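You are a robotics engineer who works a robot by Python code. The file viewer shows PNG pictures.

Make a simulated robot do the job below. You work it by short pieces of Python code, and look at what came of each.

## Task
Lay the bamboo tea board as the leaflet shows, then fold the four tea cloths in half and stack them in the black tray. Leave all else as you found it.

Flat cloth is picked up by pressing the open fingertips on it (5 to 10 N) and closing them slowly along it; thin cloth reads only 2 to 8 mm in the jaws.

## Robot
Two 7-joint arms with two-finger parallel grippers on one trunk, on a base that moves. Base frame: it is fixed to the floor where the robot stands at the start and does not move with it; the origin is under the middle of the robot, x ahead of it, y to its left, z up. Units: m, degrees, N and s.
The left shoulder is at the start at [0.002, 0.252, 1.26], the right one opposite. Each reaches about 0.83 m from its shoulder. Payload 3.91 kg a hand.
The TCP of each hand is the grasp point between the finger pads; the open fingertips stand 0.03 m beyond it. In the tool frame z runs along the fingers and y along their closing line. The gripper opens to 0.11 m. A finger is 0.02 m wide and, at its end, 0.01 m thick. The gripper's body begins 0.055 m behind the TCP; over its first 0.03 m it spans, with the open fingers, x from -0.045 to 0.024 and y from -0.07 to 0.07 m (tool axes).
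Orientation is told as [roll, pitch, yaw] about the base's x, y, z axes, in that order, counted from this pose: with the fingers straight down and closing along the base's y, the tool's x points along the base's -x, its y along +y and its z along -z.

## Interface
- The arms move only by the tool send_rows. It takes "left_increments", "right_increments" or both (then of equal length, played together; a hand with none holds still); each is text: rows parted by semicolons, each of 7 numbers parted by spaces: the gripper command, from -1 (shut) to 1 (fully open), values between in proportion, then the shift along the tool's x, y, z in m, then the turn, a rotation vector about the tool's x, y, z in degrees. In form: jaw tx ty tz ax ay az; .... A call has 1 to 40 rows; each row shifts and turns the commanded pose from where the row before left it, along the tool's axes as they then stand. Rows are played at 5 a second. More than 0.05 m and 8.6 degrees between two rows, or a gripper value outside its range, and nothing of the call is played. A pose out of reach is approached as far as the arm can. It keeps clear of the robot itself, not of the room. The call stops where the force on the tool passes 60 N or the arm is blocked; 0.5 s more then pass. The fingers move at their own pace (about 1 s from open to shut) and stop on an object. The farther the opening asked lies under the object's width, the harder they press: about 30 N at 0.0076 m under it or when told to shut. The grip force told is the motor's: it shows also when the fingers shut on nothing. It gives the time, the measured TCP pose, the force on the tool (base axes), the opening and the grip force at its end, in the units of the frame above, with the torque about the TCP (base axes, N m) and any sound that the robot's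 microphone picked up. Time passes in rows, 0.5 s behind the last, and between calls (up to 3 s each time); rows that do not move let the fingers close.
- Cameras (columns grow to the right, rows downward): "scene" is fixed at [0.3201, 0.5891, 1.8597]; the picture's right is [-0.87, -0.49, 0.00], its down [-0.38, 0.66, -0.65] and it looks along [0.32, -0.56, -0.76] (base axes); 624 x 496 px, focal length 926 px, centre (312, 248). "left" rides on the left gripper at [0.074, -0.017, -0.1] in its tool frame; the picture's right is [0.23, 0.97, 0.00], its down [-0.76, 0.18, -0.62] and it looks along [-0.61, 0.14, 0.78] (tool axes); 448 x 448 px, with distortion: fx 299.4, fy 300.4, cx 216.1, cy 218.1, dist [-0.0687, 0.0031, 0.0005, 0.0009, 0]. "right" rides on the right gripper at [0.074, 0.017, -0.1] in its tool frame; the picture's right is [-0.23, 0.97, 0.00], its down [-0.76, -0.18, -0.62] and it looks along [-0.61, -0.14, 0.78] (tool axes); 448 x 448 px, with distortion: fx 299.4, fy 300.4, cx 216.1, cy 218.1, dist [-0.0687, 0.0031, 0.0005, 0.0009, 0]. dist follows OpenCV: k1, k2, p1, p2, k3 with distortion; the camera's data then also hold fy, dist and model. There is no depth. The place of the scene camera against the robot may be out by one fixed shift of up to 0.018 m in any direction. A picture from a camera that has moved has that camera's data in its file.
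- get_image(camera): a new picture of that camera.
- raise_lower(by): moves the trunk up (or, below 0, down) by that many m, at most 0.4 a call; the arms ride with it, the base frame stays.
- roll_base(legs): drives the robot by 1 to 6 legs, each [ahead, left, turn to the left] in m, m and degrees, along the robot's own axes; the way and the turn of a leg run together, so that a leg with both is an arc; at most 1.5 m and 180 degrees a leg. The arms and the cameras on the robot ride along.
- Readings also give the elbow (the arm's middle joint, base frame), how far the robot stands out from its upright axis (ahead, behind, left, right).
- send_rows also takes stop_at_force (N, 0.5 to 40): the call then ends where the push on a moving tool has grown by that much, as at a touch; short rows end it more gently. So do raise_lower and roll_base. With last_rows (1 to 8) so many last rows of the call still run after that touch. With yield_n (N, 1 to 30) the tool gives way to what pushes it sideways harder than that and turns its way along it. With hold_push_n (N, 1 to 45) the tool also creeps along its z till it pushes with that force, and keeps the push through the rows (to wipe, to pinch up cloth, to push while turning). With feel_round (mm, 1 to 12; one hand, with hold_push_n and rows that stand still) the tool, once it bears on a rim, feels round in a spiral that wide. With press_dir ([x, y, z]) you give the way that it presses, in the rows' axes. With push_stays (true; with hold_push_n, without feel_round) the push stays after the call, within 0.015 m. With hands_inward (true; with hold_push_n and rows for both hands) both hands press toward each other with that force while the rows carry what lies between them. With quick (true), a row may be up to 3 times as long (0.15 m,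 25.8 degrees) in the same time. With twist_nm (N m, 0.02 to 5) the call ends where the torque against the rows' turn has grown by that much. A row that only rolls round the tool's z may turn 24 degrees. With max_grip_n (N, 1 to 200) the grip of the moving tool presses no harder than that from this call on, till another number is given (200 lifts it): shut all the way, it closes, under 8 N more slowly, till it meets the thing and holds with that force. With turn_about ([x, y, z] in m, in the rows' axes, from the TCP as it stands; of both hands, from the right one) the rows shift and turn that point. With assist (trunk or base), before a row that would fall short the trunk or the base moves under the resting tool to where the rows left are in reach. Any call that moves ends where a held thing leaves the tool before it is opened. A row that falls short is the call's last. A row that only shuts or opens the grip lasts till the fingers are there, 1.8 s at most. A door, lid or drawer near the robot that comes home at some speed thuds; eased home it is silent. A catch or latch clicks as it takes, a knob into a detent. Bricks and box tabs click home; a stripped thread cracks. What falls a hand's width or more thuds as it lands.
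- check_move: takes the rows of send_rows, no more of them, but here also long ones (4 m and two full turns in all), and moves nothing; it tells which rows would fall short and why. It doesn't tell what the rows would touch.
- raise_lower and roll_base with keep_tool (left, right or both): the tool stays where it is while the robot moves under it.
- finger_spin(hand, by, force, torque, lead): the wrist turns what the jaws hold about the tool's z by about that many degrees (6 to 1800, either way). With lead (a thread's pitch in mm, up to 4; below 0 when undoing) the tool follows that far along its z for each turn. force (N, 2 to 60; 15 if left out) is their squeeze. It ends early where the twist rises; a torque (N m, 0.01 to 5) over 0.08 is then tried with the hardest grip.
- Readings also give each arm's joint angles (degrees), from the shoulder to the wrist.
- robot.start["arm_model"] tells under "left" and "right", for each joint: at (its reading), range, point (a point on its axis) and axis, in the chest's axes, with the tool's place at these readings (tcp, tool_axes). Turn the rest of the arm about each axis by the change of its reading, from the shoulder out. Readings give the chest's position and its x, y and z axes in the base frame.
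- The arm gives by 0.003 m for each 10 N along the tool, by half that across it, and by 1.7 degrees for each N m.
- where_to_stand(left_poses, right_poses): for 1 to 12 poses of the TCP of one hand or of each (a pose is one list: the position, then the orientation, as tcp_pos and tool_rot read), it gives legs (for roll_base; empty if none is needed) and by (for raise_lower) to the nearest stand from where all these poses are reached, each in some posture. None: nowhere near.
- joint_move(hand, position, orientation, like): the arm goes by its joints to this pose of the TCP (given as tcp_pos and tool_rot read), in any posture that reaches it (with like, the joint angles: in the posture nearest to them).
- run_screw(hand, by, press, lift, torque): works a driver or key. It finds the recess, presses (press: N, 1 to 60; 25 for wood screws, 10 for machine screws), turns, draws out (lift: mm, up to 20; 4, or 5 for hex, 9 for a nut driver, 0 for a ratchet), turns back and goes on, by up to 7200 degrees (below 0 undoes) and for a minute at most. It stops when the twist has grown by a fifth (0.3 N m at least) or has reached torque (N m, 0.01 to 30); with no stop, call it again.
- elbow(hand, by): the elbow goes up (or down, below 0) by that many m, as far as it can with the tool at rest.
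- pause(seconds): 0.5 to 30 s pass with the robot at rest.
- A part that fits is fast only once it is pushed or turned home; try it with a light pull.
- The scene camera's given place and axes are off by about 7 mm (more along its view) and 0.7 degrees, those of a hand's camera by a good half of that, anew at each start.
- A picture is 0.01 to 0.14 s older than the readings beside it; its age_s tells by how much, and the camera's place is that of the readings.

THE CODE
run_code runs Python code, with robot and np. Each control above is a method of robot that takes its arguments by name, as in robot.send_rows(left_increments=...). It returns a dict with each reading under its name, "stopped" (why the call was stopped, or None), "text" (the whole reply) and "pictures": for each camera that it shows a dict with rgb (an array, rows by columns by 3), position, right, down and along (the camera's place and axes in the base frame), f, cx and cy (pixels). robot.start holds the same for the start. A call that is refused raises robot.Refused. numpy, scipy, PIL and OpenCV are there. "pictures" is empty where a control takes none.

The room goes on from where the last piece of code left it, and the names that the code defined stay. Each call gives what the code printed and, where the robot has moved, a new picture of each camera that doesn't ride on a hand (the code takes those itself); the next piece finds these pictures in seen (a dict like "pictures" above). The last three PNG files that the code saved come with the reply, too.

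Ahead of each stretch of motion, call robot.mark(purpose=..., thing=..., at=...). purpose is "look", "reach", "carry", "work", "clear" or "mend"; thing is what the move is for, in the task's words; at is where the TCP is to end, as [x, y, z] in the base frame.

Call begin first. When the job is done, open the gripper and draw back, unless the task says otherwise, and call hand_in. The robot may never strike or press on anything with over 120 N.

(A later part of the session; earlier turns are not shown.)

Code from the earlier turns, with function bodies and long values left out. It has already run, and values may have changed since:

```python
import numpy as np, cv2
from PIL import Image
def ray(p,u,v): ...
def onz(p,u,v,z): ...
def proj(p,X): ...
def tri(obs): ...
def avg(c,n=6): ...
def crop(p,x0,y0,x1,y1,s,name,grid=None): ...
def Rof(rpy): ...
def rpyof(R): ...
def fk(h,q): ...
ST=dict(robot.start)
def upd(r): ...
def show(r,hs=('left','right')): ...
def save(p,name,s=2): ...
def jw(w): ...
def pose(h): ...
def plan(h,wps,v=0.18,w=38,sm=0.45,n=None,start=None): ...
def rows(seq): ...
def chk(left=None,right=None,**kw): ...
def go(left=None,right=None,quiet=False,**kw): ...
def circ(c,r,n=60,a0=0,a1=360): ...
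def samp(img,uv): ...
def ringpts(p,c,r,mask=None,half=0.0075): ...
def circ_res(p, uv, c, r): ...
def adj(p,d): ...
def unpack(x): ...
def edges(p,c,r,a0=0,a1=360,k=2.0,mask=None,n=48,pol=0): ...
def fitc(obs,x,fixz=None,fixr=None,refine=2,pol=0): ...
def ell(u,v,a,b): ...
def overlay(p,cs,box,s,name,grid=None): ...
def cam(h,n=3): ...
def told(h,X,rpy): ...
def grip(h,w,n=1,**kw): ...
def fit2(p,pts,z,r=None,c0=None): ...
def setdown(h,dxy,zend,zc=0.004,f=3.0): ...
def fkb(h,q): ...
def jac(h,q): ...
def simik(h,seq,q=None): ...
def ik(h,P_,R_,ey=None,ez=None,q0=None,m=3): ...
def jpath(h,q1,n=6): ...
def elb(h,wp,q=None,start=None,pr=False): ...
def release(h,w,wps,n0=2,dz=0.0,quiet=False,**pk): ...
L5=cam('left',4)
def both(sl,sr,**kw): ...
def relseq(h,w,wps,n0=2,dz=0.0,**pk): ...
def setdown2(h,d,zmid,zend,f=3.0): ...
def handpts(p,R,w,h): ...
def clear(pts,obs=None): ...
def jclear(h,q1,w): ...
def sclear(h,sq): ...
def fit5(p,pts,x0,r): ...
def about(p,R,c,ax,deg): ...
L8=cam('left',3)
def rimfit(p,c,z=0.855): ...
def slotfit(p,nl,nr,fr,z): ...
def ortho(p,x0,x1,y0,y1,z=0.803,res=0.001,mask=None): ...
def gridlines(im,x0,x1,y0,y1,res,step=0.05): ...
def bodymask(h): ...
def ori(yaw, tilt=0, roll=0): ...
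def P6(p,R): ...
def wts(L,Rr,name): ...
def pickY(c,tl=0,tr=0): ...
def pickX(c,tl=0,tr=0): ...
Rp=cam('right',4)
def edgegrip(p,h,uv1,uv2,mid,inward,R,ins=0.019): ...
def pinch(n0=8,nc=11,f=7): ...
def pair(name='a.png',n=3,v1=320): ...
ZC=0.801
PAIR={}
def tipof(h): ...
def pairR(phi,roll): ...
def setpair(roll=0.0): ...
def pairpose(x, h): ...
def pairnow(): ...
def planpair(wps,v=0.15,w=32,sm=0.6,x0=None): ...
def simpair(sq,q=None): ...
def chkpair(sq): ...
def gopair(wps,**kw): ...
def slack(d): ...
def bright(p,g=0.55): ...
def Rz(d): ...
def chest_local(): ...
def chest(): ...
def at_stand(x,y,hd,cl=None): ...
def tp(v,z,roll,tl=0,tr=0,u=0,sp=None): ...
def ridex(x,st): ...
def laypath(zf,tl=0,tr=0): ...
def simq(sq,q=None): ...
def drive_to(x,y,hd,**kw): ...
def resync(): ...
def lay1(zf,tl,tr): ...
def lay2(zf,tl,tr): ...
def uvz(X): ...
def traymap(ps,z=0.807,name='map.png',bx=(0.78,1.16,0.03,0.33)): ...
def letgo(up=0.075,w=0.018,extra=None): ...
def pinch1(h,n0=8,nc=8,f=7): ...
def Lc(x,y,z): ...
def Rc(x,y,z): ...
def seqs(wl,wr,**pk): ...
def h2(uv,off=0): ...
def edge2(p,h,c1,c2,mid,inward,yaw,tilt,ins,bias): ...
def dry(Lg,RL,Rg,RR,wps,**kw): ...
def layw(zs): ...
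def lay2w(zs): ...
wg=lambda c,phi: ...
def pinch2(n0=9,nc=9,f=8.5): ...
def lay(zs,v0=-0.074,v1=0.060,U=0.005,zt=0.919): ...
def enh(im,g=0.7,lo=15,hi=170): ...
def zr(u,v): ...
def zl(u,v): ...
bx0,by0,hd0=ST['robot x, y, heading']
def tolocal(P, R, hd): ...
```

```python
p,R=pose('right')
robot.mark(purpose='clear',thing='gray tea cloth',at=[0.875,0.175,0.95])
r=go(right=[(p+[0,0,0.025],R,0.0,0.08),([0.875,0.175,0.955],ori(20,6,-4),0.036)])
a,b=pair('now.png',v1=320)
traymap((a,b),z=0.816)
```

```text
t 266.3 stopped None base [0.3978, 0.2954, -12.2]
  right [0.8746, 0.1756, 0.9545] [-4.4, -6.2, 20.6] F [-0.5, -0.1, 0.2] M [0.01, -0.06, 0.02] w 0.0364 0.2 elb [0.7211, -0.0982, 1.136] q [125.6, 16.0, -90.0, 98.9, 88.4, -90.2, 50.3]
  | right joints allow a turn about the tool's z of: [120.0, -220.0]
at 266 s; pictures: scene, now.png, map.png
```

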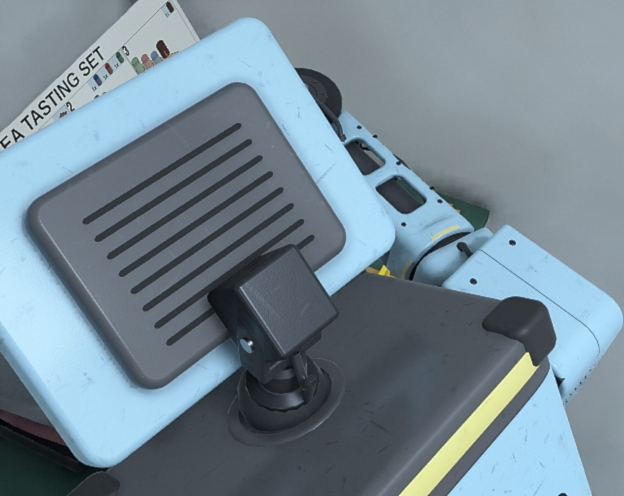

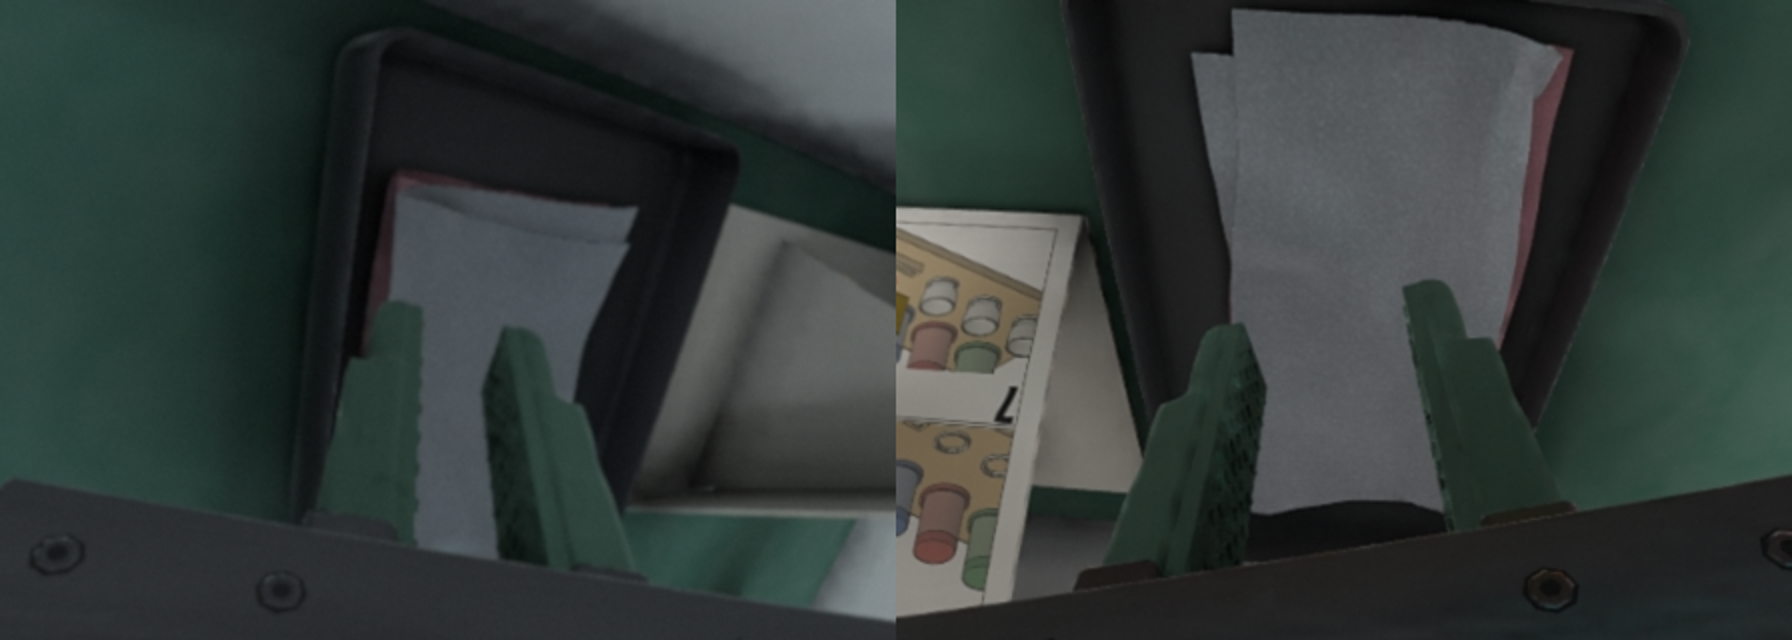

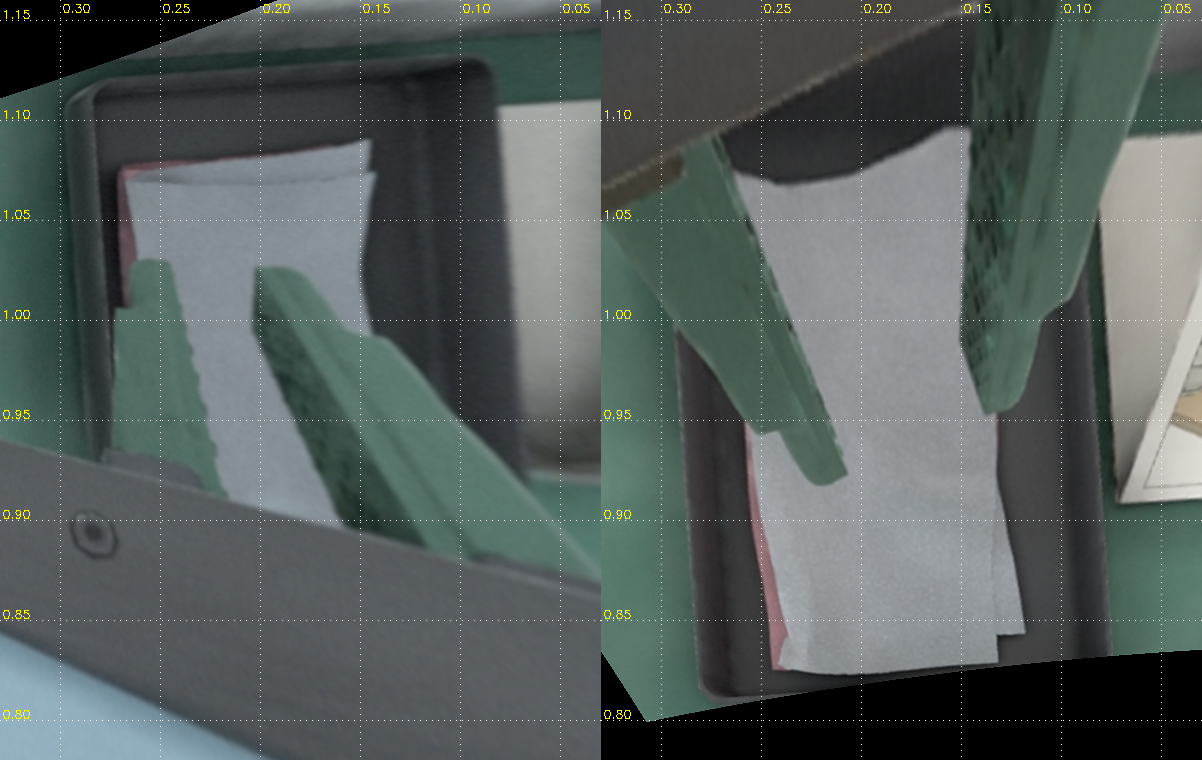

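```python
robot.mark(purpose='reach',thing='yellow tea cloth',at=[0.925,0.812,0.83])
r=upd(robot.roll_base(legs=[[0,0,36.2]])); show(r)
a,b=pair('now.png',v1=320)
```

```text
t 268.6 stopped None base [0.3984, 0.2959, 25.0]
  left [0.8986, 0.677, 0.9277] [27.0, 13.9, -135.0] F [0.0, 0.7, -0.6] M [-0.09, -0.05, -0.04] w 0.0184 0.0 elb [0.5288, 0.8371, 1.0721] q [112.6, 39.2, -81.7, 94.8, 79.1, -64.7, -107.1]
  right [0.8502, 0.4852, 0.954] [-4.4, -6.1, 57.5] F [-0.8, -0.5, -0.1] M [0.08, -0.11, 0.0] w 0.0364 0.0 elb [0.8921, 0.1739, 1.1361] q [125.6, 16.0, -90.0, 98.9, 88.4, -90.2, 50.4]
at 269 s; pictures: scene, now.png
```

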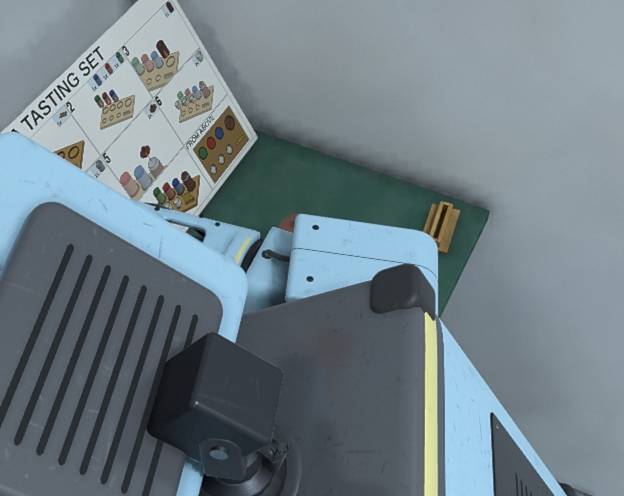

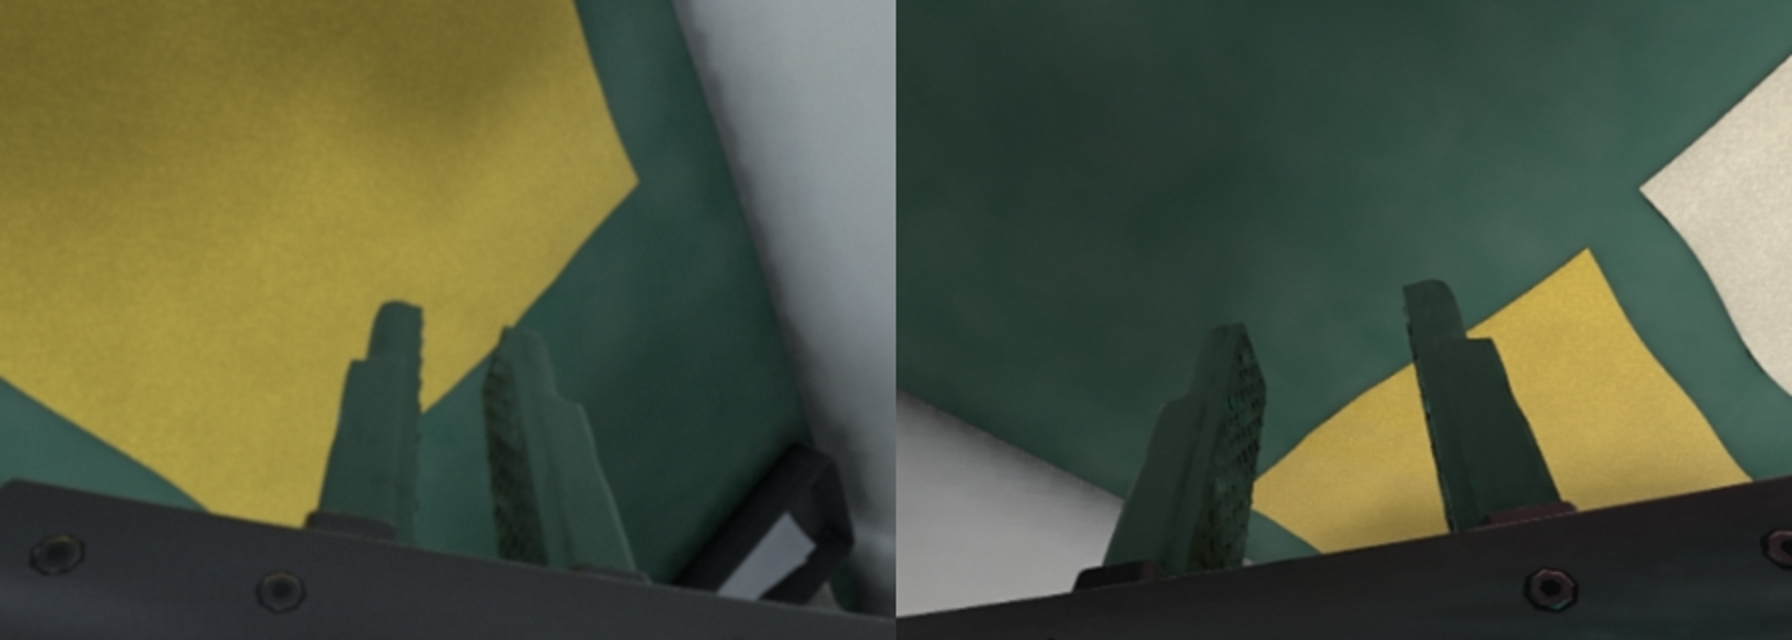

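```python
c1=onz(a,*h2((639,182)),ZC); c2=onz(b,*h2((1588,248),896),ZC); print(c1,c2,np.linalg.norm(c1-c2),'cream corner',onz(b,*h2((1638,188),896),ZC))
ang=np.degrees(np.arctan2(*(c1-c2)[1::-1])); print(ang)
n_=np.array([-np.sin(np.radians(ang)),np.cos(np.radians(ang)),0]); m=(c1+c2)/2
RLg=ori(-90+ang,-14); RRg=ori(90+ang,8)
Lg=m+n_*0.236+[0,0,0.002]-RLg[:,2]*0.03; Rg=m+n_*0.021+[0,0,0.001]-RRg[:,2]*0.03
wl=[(Lg+[0,0,0.097],RLg,0.036)]; wr=[(Rg+[0,0,0.112],RRg,0.036)]
sq=seqs(wl+[(Lg,RLg,None)],wr+[(Rg,RRg,None)]); t=chkpair(sq); print(Lg,Rg,simq(sq),t)
if t.startswith('every'):
    robot.mark(purpose='reach',thing='yellow tea cloth',at=[float(x) for x in Lg])
    r=go(left=wl,right=wr)
    a,b=pair('now.png',v1=320)
```

```text
[1.0569 0.5895 0.801 ] [0.8046 0.5873 0.801 ] 0.25228869398901493 cream corner [0.7761 0.5775 0.801 ]
0.5028266431100833
[0.9287 0.8172 0.8321] [0.9306 0.6053 0.8317]  l z1.060 err0.000 j2 17 j4 43..95 j6 -90/-83 j7 -107 | r z1.055 err0.000 j2 -5 j4 48..99 j6 -90/-76 j7 50 | every row is in reach
t 271.1 stopped None base [0.3984, 0.2959, 25.1]
  left [0.9276, 0.8172, 0.9295] [0.2, 13.9, -89.4] F [0.3, 0.0, -0.1] M [0.01, 0.05, 0.01] w 0.0343 0.1 elb [0.619, 0.7602, 1.1051] q [120.0, 18.8, -88.0, 47.1, 74.9, -92.5, -86.6]
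  right [0.93, 0.6058, 0.944] [0.0, -7.9, 90.6] F [0.0, -0.2, 0.2] M [0.04, 0.01, -0.02] w 0.0364 0.1 elb [0.844, 0.2841, 1.1111] q [120.9, -4.7, -85.7, 49.9, 89.8, -86.3, -11.2]
  | left joints allow a turn about the tool's z of: [80.0, -260.0]
  | right joints allow a turn about the tool's z of: [180.0, -160.0]
at 271 s; pictures: scene, now.png
```

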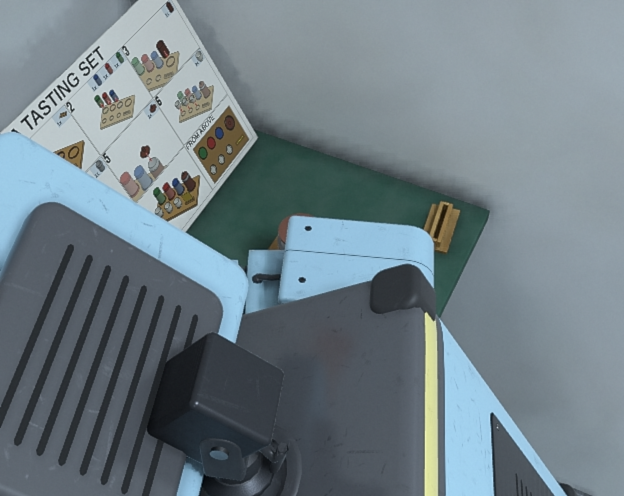

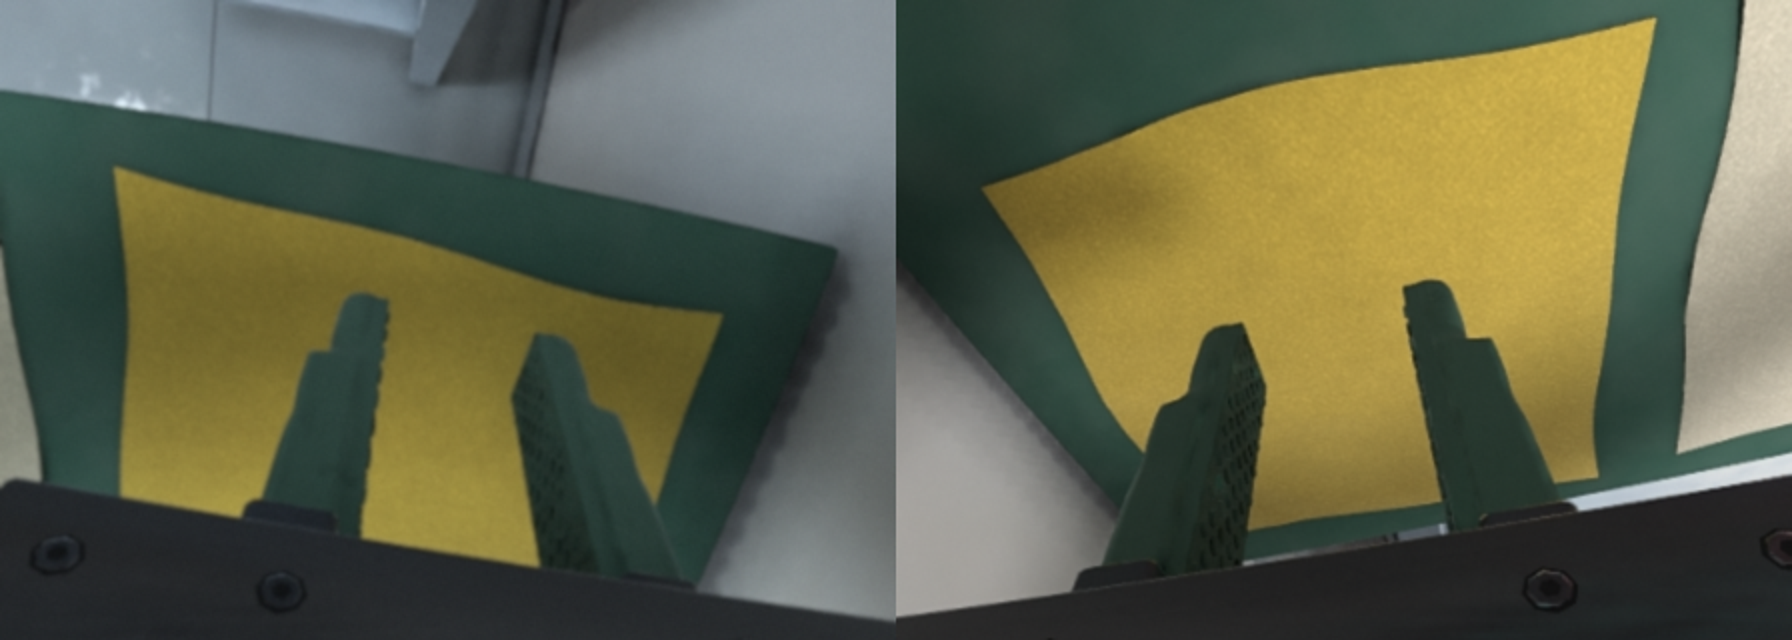

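```python
Lg,RLg=edge2(a,'left',(114,166),(723,315),(410,238),(0,-1,0),-89.5,-14,0.016,(0.0045,0,0))
Rg,RRg=edge2(b,'right',(981,187),(1656,17),(1280,84),(0,1,0),90.5,8,0.021,(-0.0005,0,0))
print(Lg,Rg)
robot.mark(purpose='reach',thing='yellow tea cloth',at=[float(x) for x in Lg])
r=go(left=[(Lg+[0,0,0.03],RLg,0.036),(Lg+[0,0,0.005],RLg,0.036,0.06)],right=[(Rg+[0,0,0.03],RRg,0.036),(Rg+[0,0,0.006],RRg,0.036,0.06)])
a1,b1=pair('z.png',v1=320)
robot.mark(purpose='work',thing='yellow tea cloth',at=[float(x) for x in Lg])
r=pinch2()
a2,b2=pair('now.png',v1=320)
```

```text
left corners [0.8034 0.8396 0.801 ] [1.055  0.8393 0.801 ] len 0.2516 edge dir 179.9 pinch [0.9337 0.8222 0.801 ]
right corners [1.0601 0.5845 0.801 ] [0.8064 0.5844 0.801 ] len 0.2538 edge dir 0.0 pinch [0.9327 0.5994 0.801 ]
[0.9315 0.8152 0.8316] [0.9345 0.5977 0.8314]
t 272.8 stopped None base [0.3984, 0.2959, 25.1]
  left [0.9317, 0.8157, 0.8359] [-0.2, 14.3, -89.5] F [0.2, 0.0, -0.2] M [0.02, 0.02, -0.01] w 0.0343 0.1 elb [0.628, 0.7439, 1.0601] q [112.4, 15.8, -91.1, 41.5, 73.3, -83.6, -86.7]
  right [0.9345, 0.5979, 0.8368] [0.0, -7.8, 90.6] F [-0.2, -0.1, 0.2] M [0.02, -0.03, -0.02] w 0.0364 0.1 elb [0.8452, 0.2779, 1.0561] q [111.8, -3.7, -90.8, 49.7, 85.9, -77.1, -12.3]
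  | left joints allow a turn about the tool's z of: [80.0, -260.0]
  | right joints allow a turn about the tool's z of: [180.0, -160.0]
t 278.8 stopped None base [0.3984, 0.2959, 25.1]
  left [0.9324, 0.8174, 0.8294] [0.0, 14.2, -89.3] F [0.6, -0.3, 9.4] M [-0.02, 0.0, 0.04] w 0.0024 30.6 elb [0.6301, 0.7401, 1.0551] q [111.6, 14.9, -90.5, 39.2, 72.7, -82.7, -87.8]
  right [0.9341, 0.5995, 0.8317] [0.2, -8.2, 90.6] F [-0.8, 0.1, 7.0] M [0.02, -0.01, -0.04] w 0.0024 30.4 elb [0.8422, 0.2812, 1.0519] q [111.0, -4.2, -90.2, 48.4, 85.3, -76.6, -13.2]
  | left joints allow a turn about the tool's z of: [80.0, -260.0]
  | right joints allow a turn about the tool's z of: [180.0, -160.0]
at 279 s; pictures: scene, z.png, now.png
```

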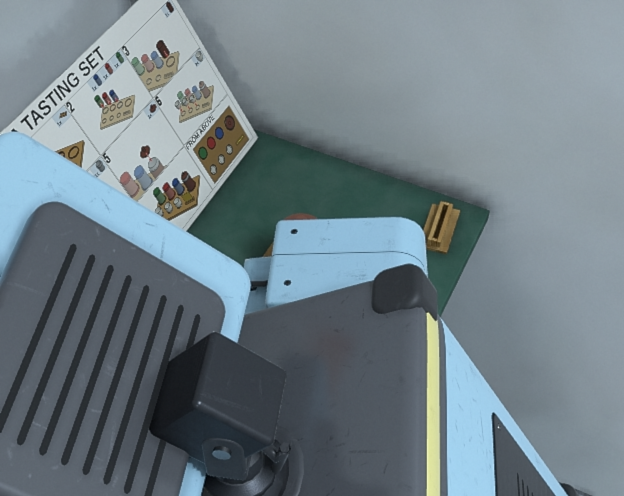

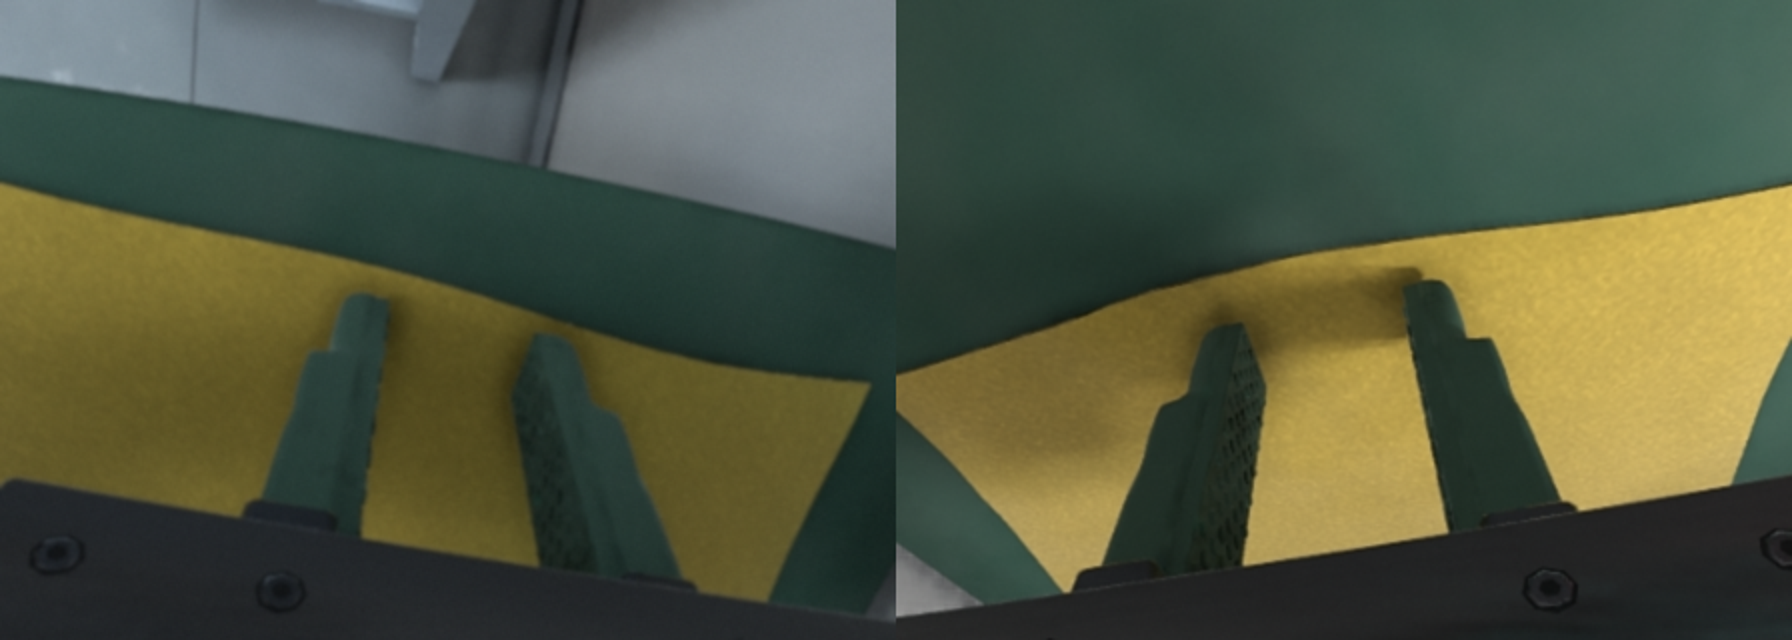

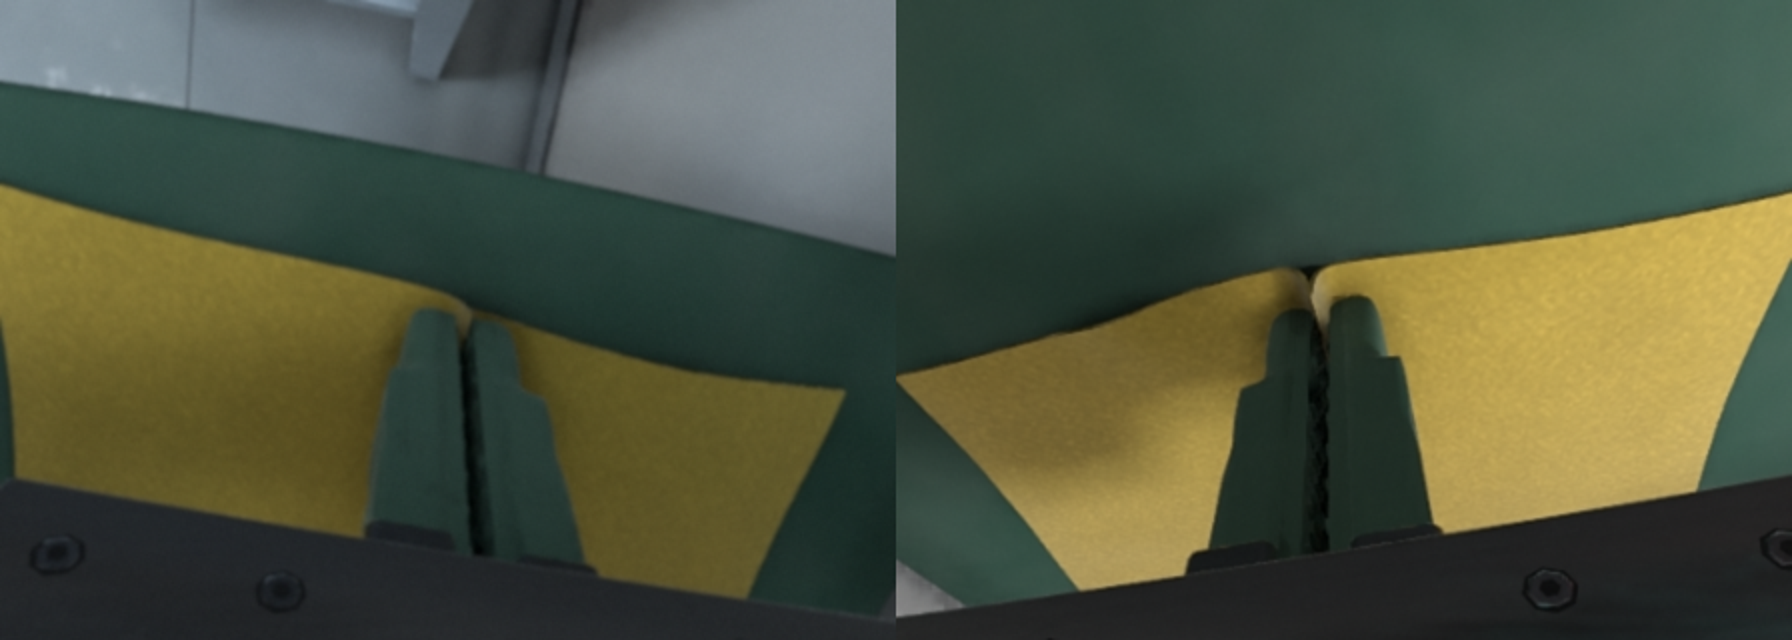

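```python
print('L far corner',onz(a1,*h2((872,383)),ZC),onz(a2,*h2((846,390)),ZC),'R far',onz(b2,*h2((894,376),896),ZC))
c,phi=setpair(); slack(0.008); print(c,phi,PAIR['d'])
def unride(x,hT=-12.2):
    x0,y0,h0=ST['robot x, y, heading']; x=np.array(x[:7],float); c0=np.array([x0,y0,0])
    return tuple(np.r_[c0+Rz(h0-hT)@(x[:3]-c0),x[3]+h0-hT,x[4:]])
xt=unride(tp(-0.02,0.978,-18,u=-0.015)); print(xt)
wps=[(c[0],c[1],0.86,phi,0,0,0,0.08),(c[0]-0.012,c[1]-0.012,0.95,phi-8,0,0,0,0.12),xt]
xs,sq=planpair(wps); t=chkpair(sq); print(simq(sq),t)
if t.startswith('every'):
    robot.mark(purpose='carry',thing='yellow tea cloth',at=[1.057,0.14,0.97])
    r=gopair(wps)
    a,b=pair('now.png',v1=320)
```

```text
L far corner [1.0548 0.8402 0.801 ] [1.0432 0.8397 0.801 ] R far [1.0448 0.5842 0.801 ]
[0.9331 0.7143 0.8012] 90.4253100493332 0.22098724999738734
(np.float64(0.9080990447175706), np.float64(0.5192916984350485), np.float64(0.9779999999999999), np.float64(40.7), np.float64(-18.0), np.float64(0.0), np.float64(0.0))
 l z1.056 err0.000 j2 14 j4 40..71 j6 -94/-80 j7 -105 | r z1.052 err0.000 j2 -5 j4 47..105 j6 -105/-105 j7 74 | every row is in reach
t 283.0 stopped None base [0.3984, 0.2959, 25.1]
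  left [0.9767, 0.5916, 0.9999] [18.6, 13.0, -134.6] F [0.1, 0.4, -0.5] M [-0.06, 0.02, 0.01] w 0.0022 30.0 elb [0.6341, 0.739, 1.1169] q [121.4, 14.4, -79.3, 71.3, 80.0, -80.0, -104.9]
  right [0.8173, 0.454, 1.0025] [-18.0, -8.0, 43.5] F [0.0, 0.0, -0.5] M [-0.02, 0.0, 0.09] w 0.0024 29.9 elb [0.8702, 0.193, 1.2089] q [139.2, 11.4, -96.2, 105.3, 95.3, -98.2, 74.2]
  | left joints allow a turn about the tool's z of: [60.0, -280.0]
  | right joints allow a turn about the tool's z of: [100.0, -240.0]
at 284 s; pictures: scene, now.png
```

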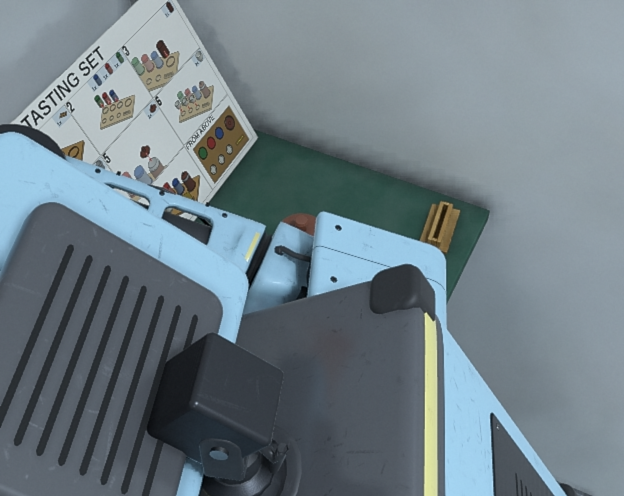

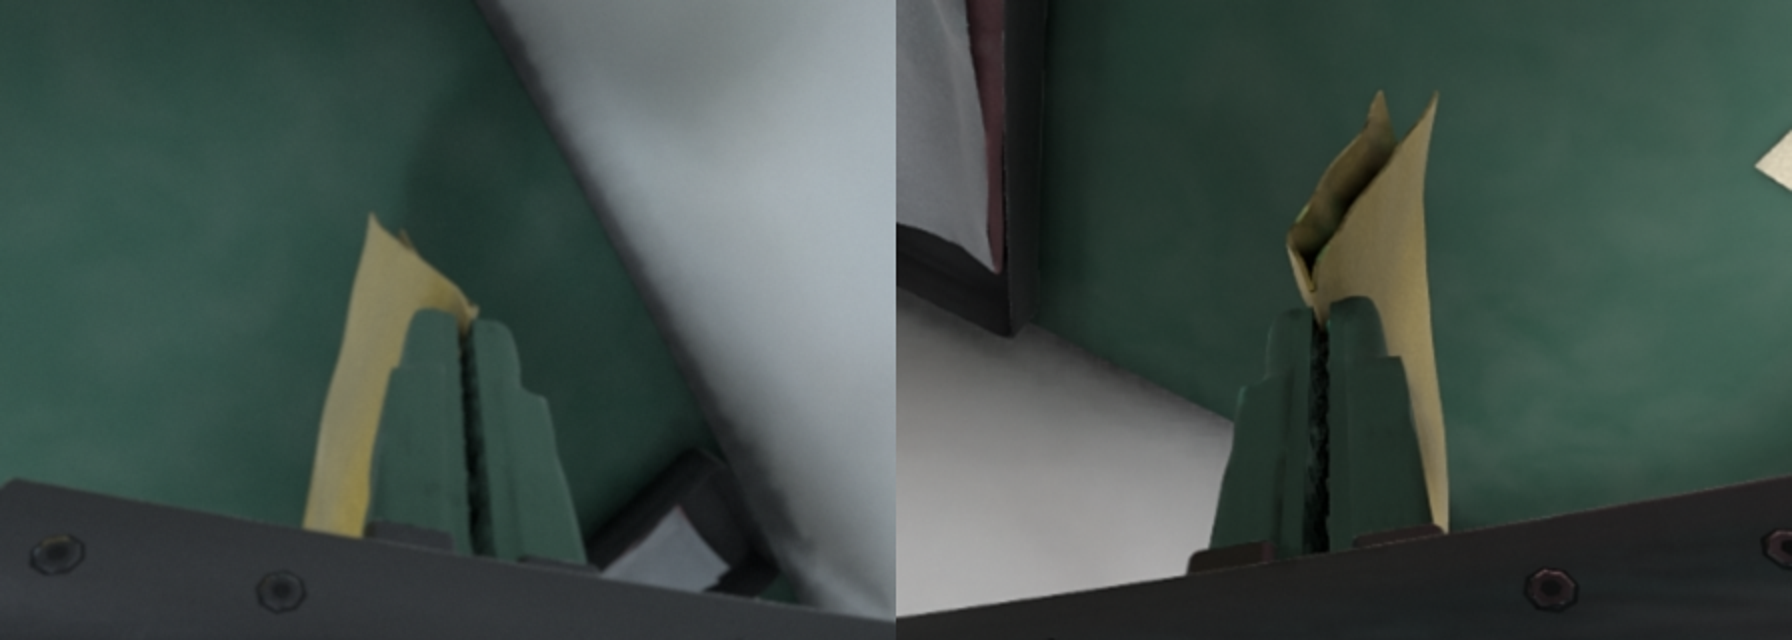

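```python
robot.mark(purpose='carry',thing='yellow tea cloth',at=[1.04,0.18,1.0])
r=upd(robot.roll_base(legs=[[0,0,-36.5]])); show(r)
resync(); print(pairnow(),uvz(PAIR['c']))
a,b=pair('now.png',v1=320)
traymap((a,b),z=0.816)
```

```text
t 285.9 stopped None base [0.4022, 0.2949, -12.1]
  left [1.0403, 0.1837, 0.9998] [18.4, 13.0, -171.6] F [0.3, 0.4, -0.5] M [-0.09, 0.02, 0.01] w 0.0024 29.7 elb [0.8551, 0.5088, 1.1171] q [121.5, 14.4, -79.4, 71.3, 79.9, -80.1, -104.8]
  right [0.8298, 0.1705, 1.0024] [-17.9, -8.0, 6.6] F [-0.3, 0.2, -0.4] M [-0.06, -0.01, 0.11] w 0.0024 29.8 elb [0.715, -0.07, 1.2089] q [139.1, 11.4, -96.1, 105.3, 95.3, -98.2, 74.2]
[  0.9414   0.1685   0.9731   3.6151 -18.       0.       0.    ] [-0.0126 -0.0163]
at 289 s; pictures: scene, now.png, map.png
```

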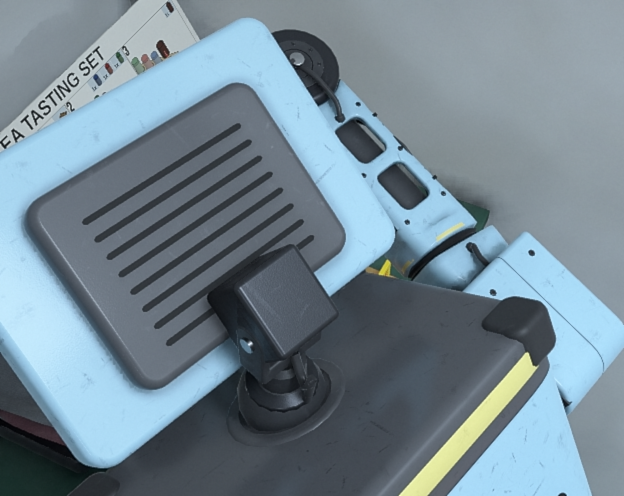

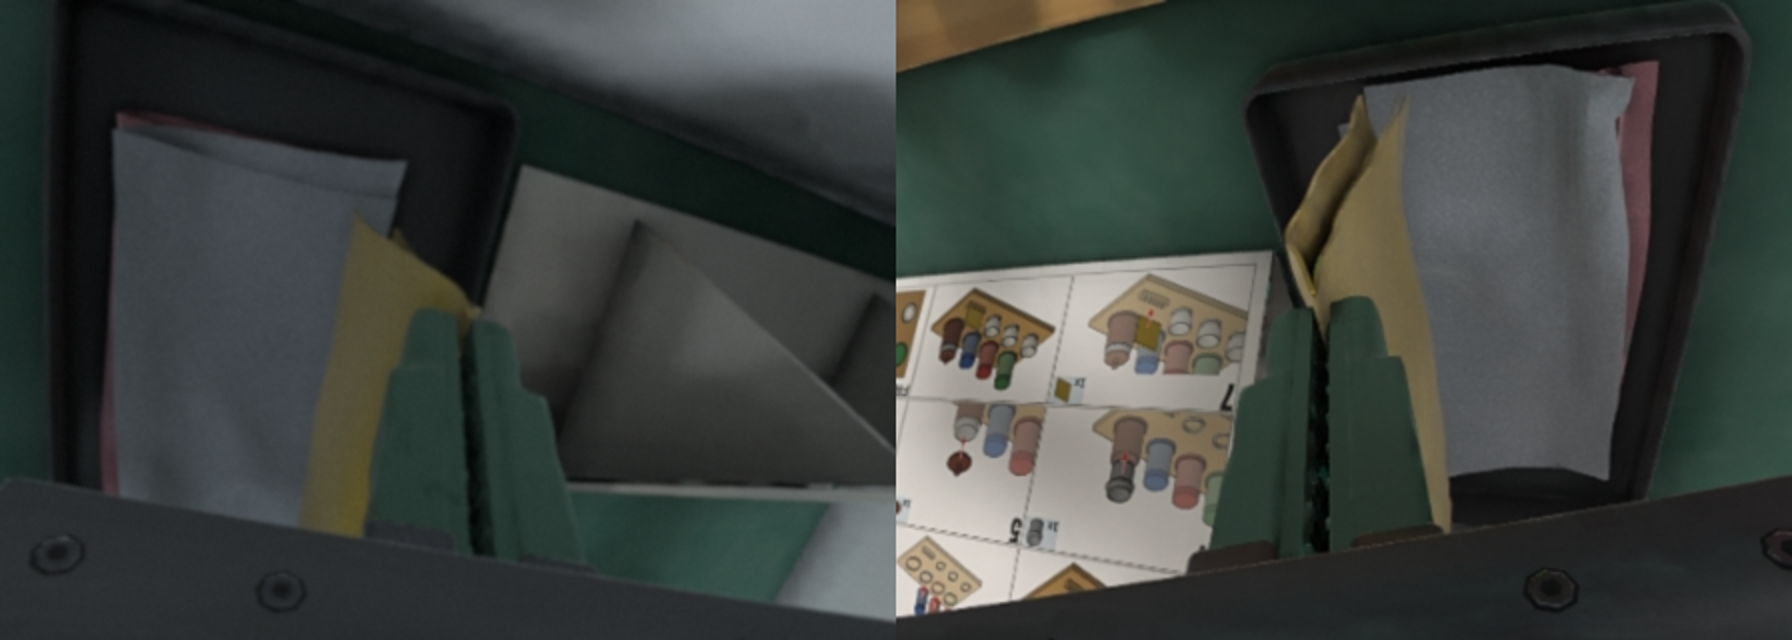

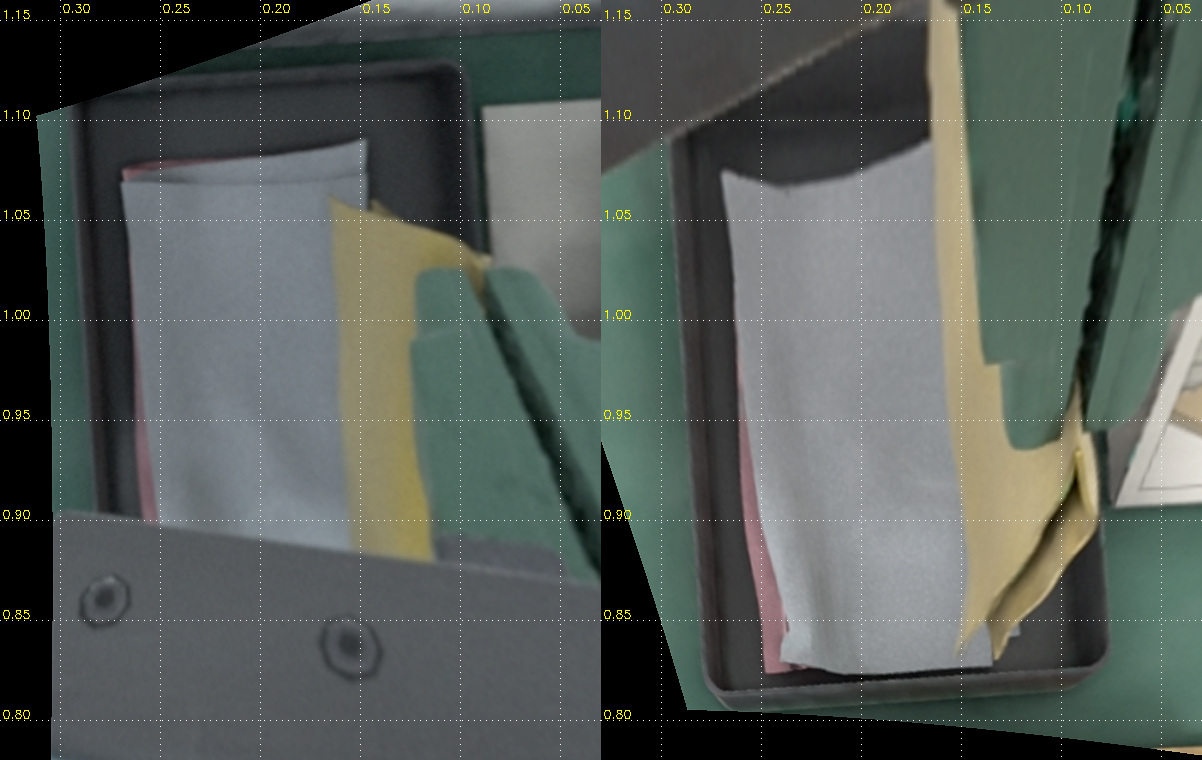

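```python
def lay3(zt,ze,v0=-0.067,v1=0.066,U=0.004):
    return [tp(v0-0.002,zt+0.020,-30,u=U,sp=0.08),tp(v0-0.001,zt+0.008,-31,u=U,sp=0.04),tp(v0,zt,-31,u=U,sp=0.04),tp(v0+0.012,zt-0.009,-31,u=U,sp=0.05),tp(v0+0.046,zt-0.035,-30,u=U,sp=0.05),tp(0.022,(zt-0.035)*0.44+ze*0.56,-28,u=U,sp=0.05),tp(v1,ze,-27,u=U,sp=0.05)]
wps=lay3(0.935,0.837)
xs,sq=planpair(wps); t=chkpair(sq); print(len(xs),t)
print('left cam max x',max((p+R@[0.074,-0.017,-0.1])[0] for p,R,_ in sq['left']))
robot.mark(purpose='work',thing='yellow tea cloth',at=[float(x) for x in sq['left'][-1][0]])
if t.startswith('every'): r=gopair(wps)
a,b=pair('now.png',v1=320)
traymap((a,b),z=0.824)
```

```text
27 every row is in reach
left cam max x 1.101737142450916
t 294.3 stopped None base [0.4022, 0.2949, -12.1]
  left [1.0513, 0.2711, 0.8624] [27.9, 12.4, -169.6] F [0.4, 0.4, -0.7] M [-0.07, 0.03, -0.02] w 0.0024 30.1 elb [0.8349, 0.6131, 1.0279] q [104.1, 32.1, -79.4, 84.5, 73.5, -60.8, -108.6]
  right [0.8422, 0.2593, 0.8649] [-27.2, -7.2, 7.4] F [-0.1, -0.4, 0.3] M [0.05, 0.04, 0.13] w 0.0024 29.6 elb [0.7468, 0.0591, 1.136] q [127.6, -11.8, -109.7, 86.8, 86.8, -94.5, 79.6]
  | left joints allow a turn about the tool's z of: [60.0, -320.0]
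  | right joints allow a turn about the tool's z of: [90.0, -250.0]
at 294 s; pictures: scene, now.png, map.png
```

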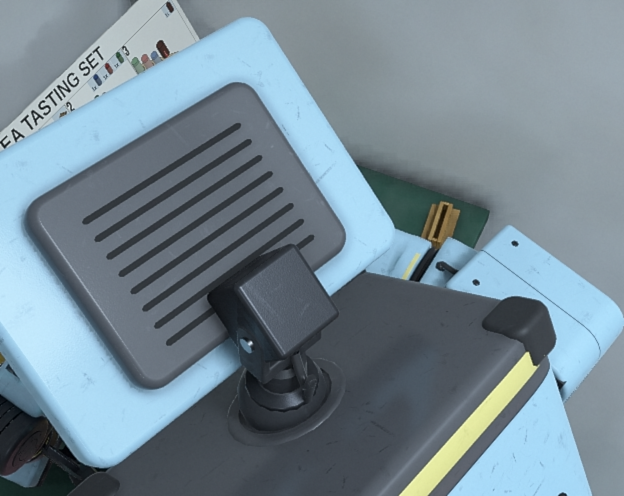

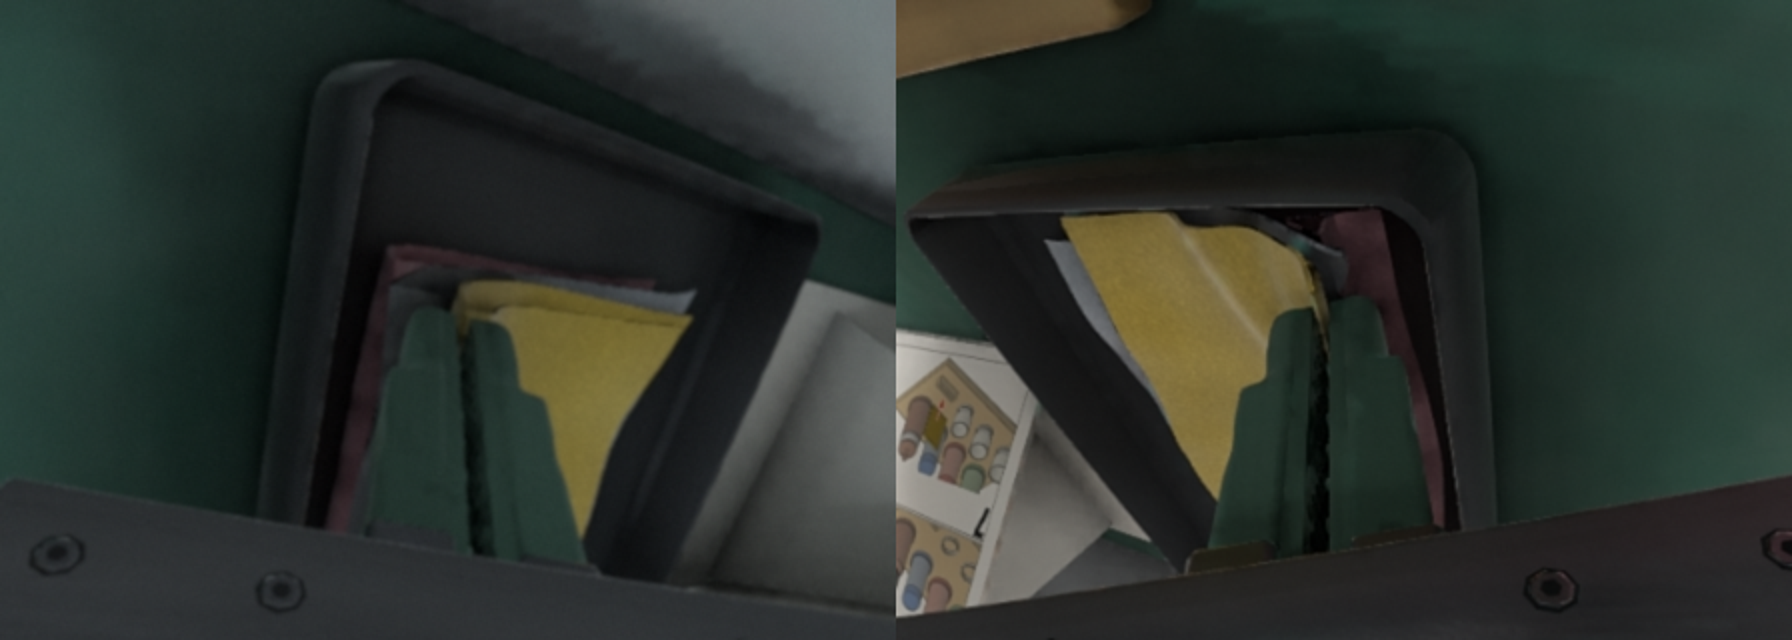

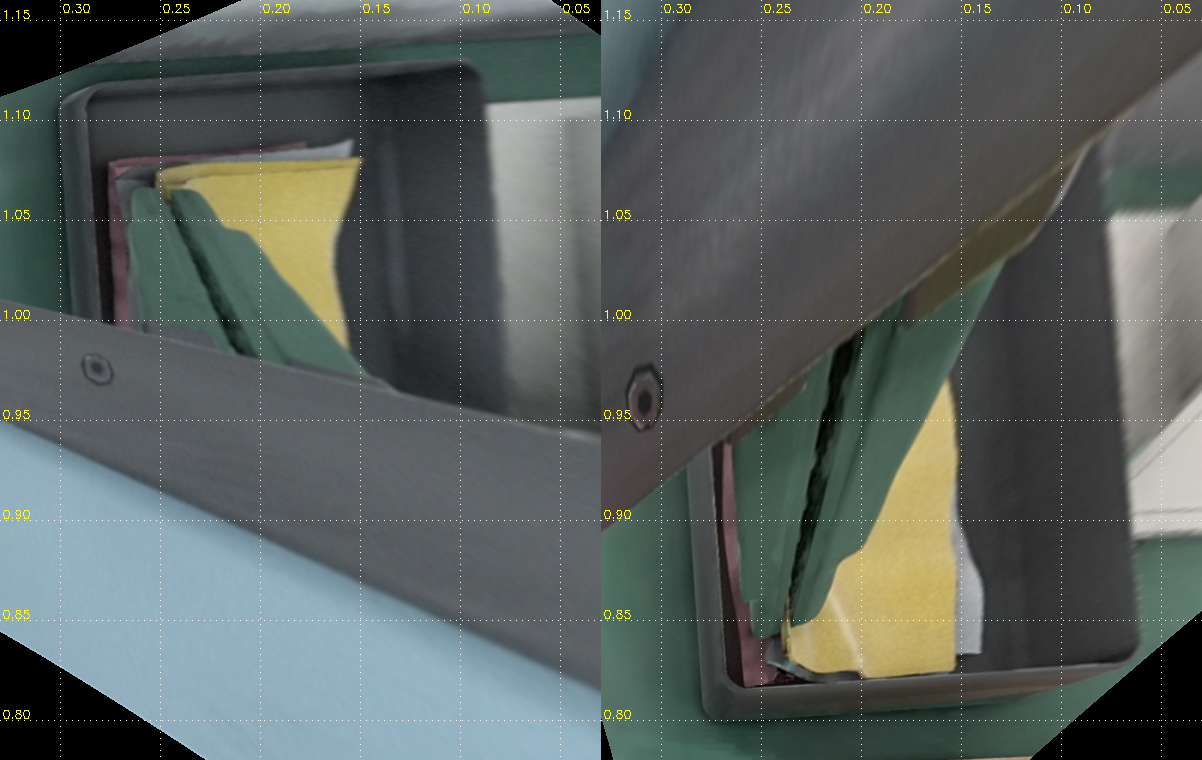

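```python
robot.mark(purpose='clear',thing='yellow tea cloth',at=[1.03,0.30,0.94])
r=letgo(up=0.085,w=0.018)
a,b=pair('now.png',n=6,v1=320)
traymap((a,b),z=0.824)
Image.fromarray(enh(b['rgb'][40:200,80:290])).resize((1260,960),Image.BICUBIC).save('z.png')
```

```text
t 297.7 stopped None base [0.4022, 0.2949, -12.1]
  left [1.029, 0.3009, 0.9385] [27.9, 12.3, -169.6] F [0.5, 0.4, -0.7] M [-0.09, 0.02, -0.04] w 0.0184 0.0 elb [0.8291, 0.6502, 1.0651] q [110.6, 39.0, -77.1, 94.7, 78.7, -67.8, -105.4]
  right [0.8279, 0.2901, 0.9427] [-27.2, -7.1, 7.4] F [-0.2, -0.3, -0.2] M [0.0, -0.01, 0.12] w 0.0184 0.0 elb [0.746, 0.07, 1.1338] q [126.0, -13.4, -94.2, 85.6, 84.5, -110.3, 79.0]
  | left joints allow a turn about the tool's z of: [60.0, -320.0]
  | right joints allow a turn about the tool's z of: [90.0, 0.0]
at 298 s; pictures: scene, now.png, map.png, z.png
```

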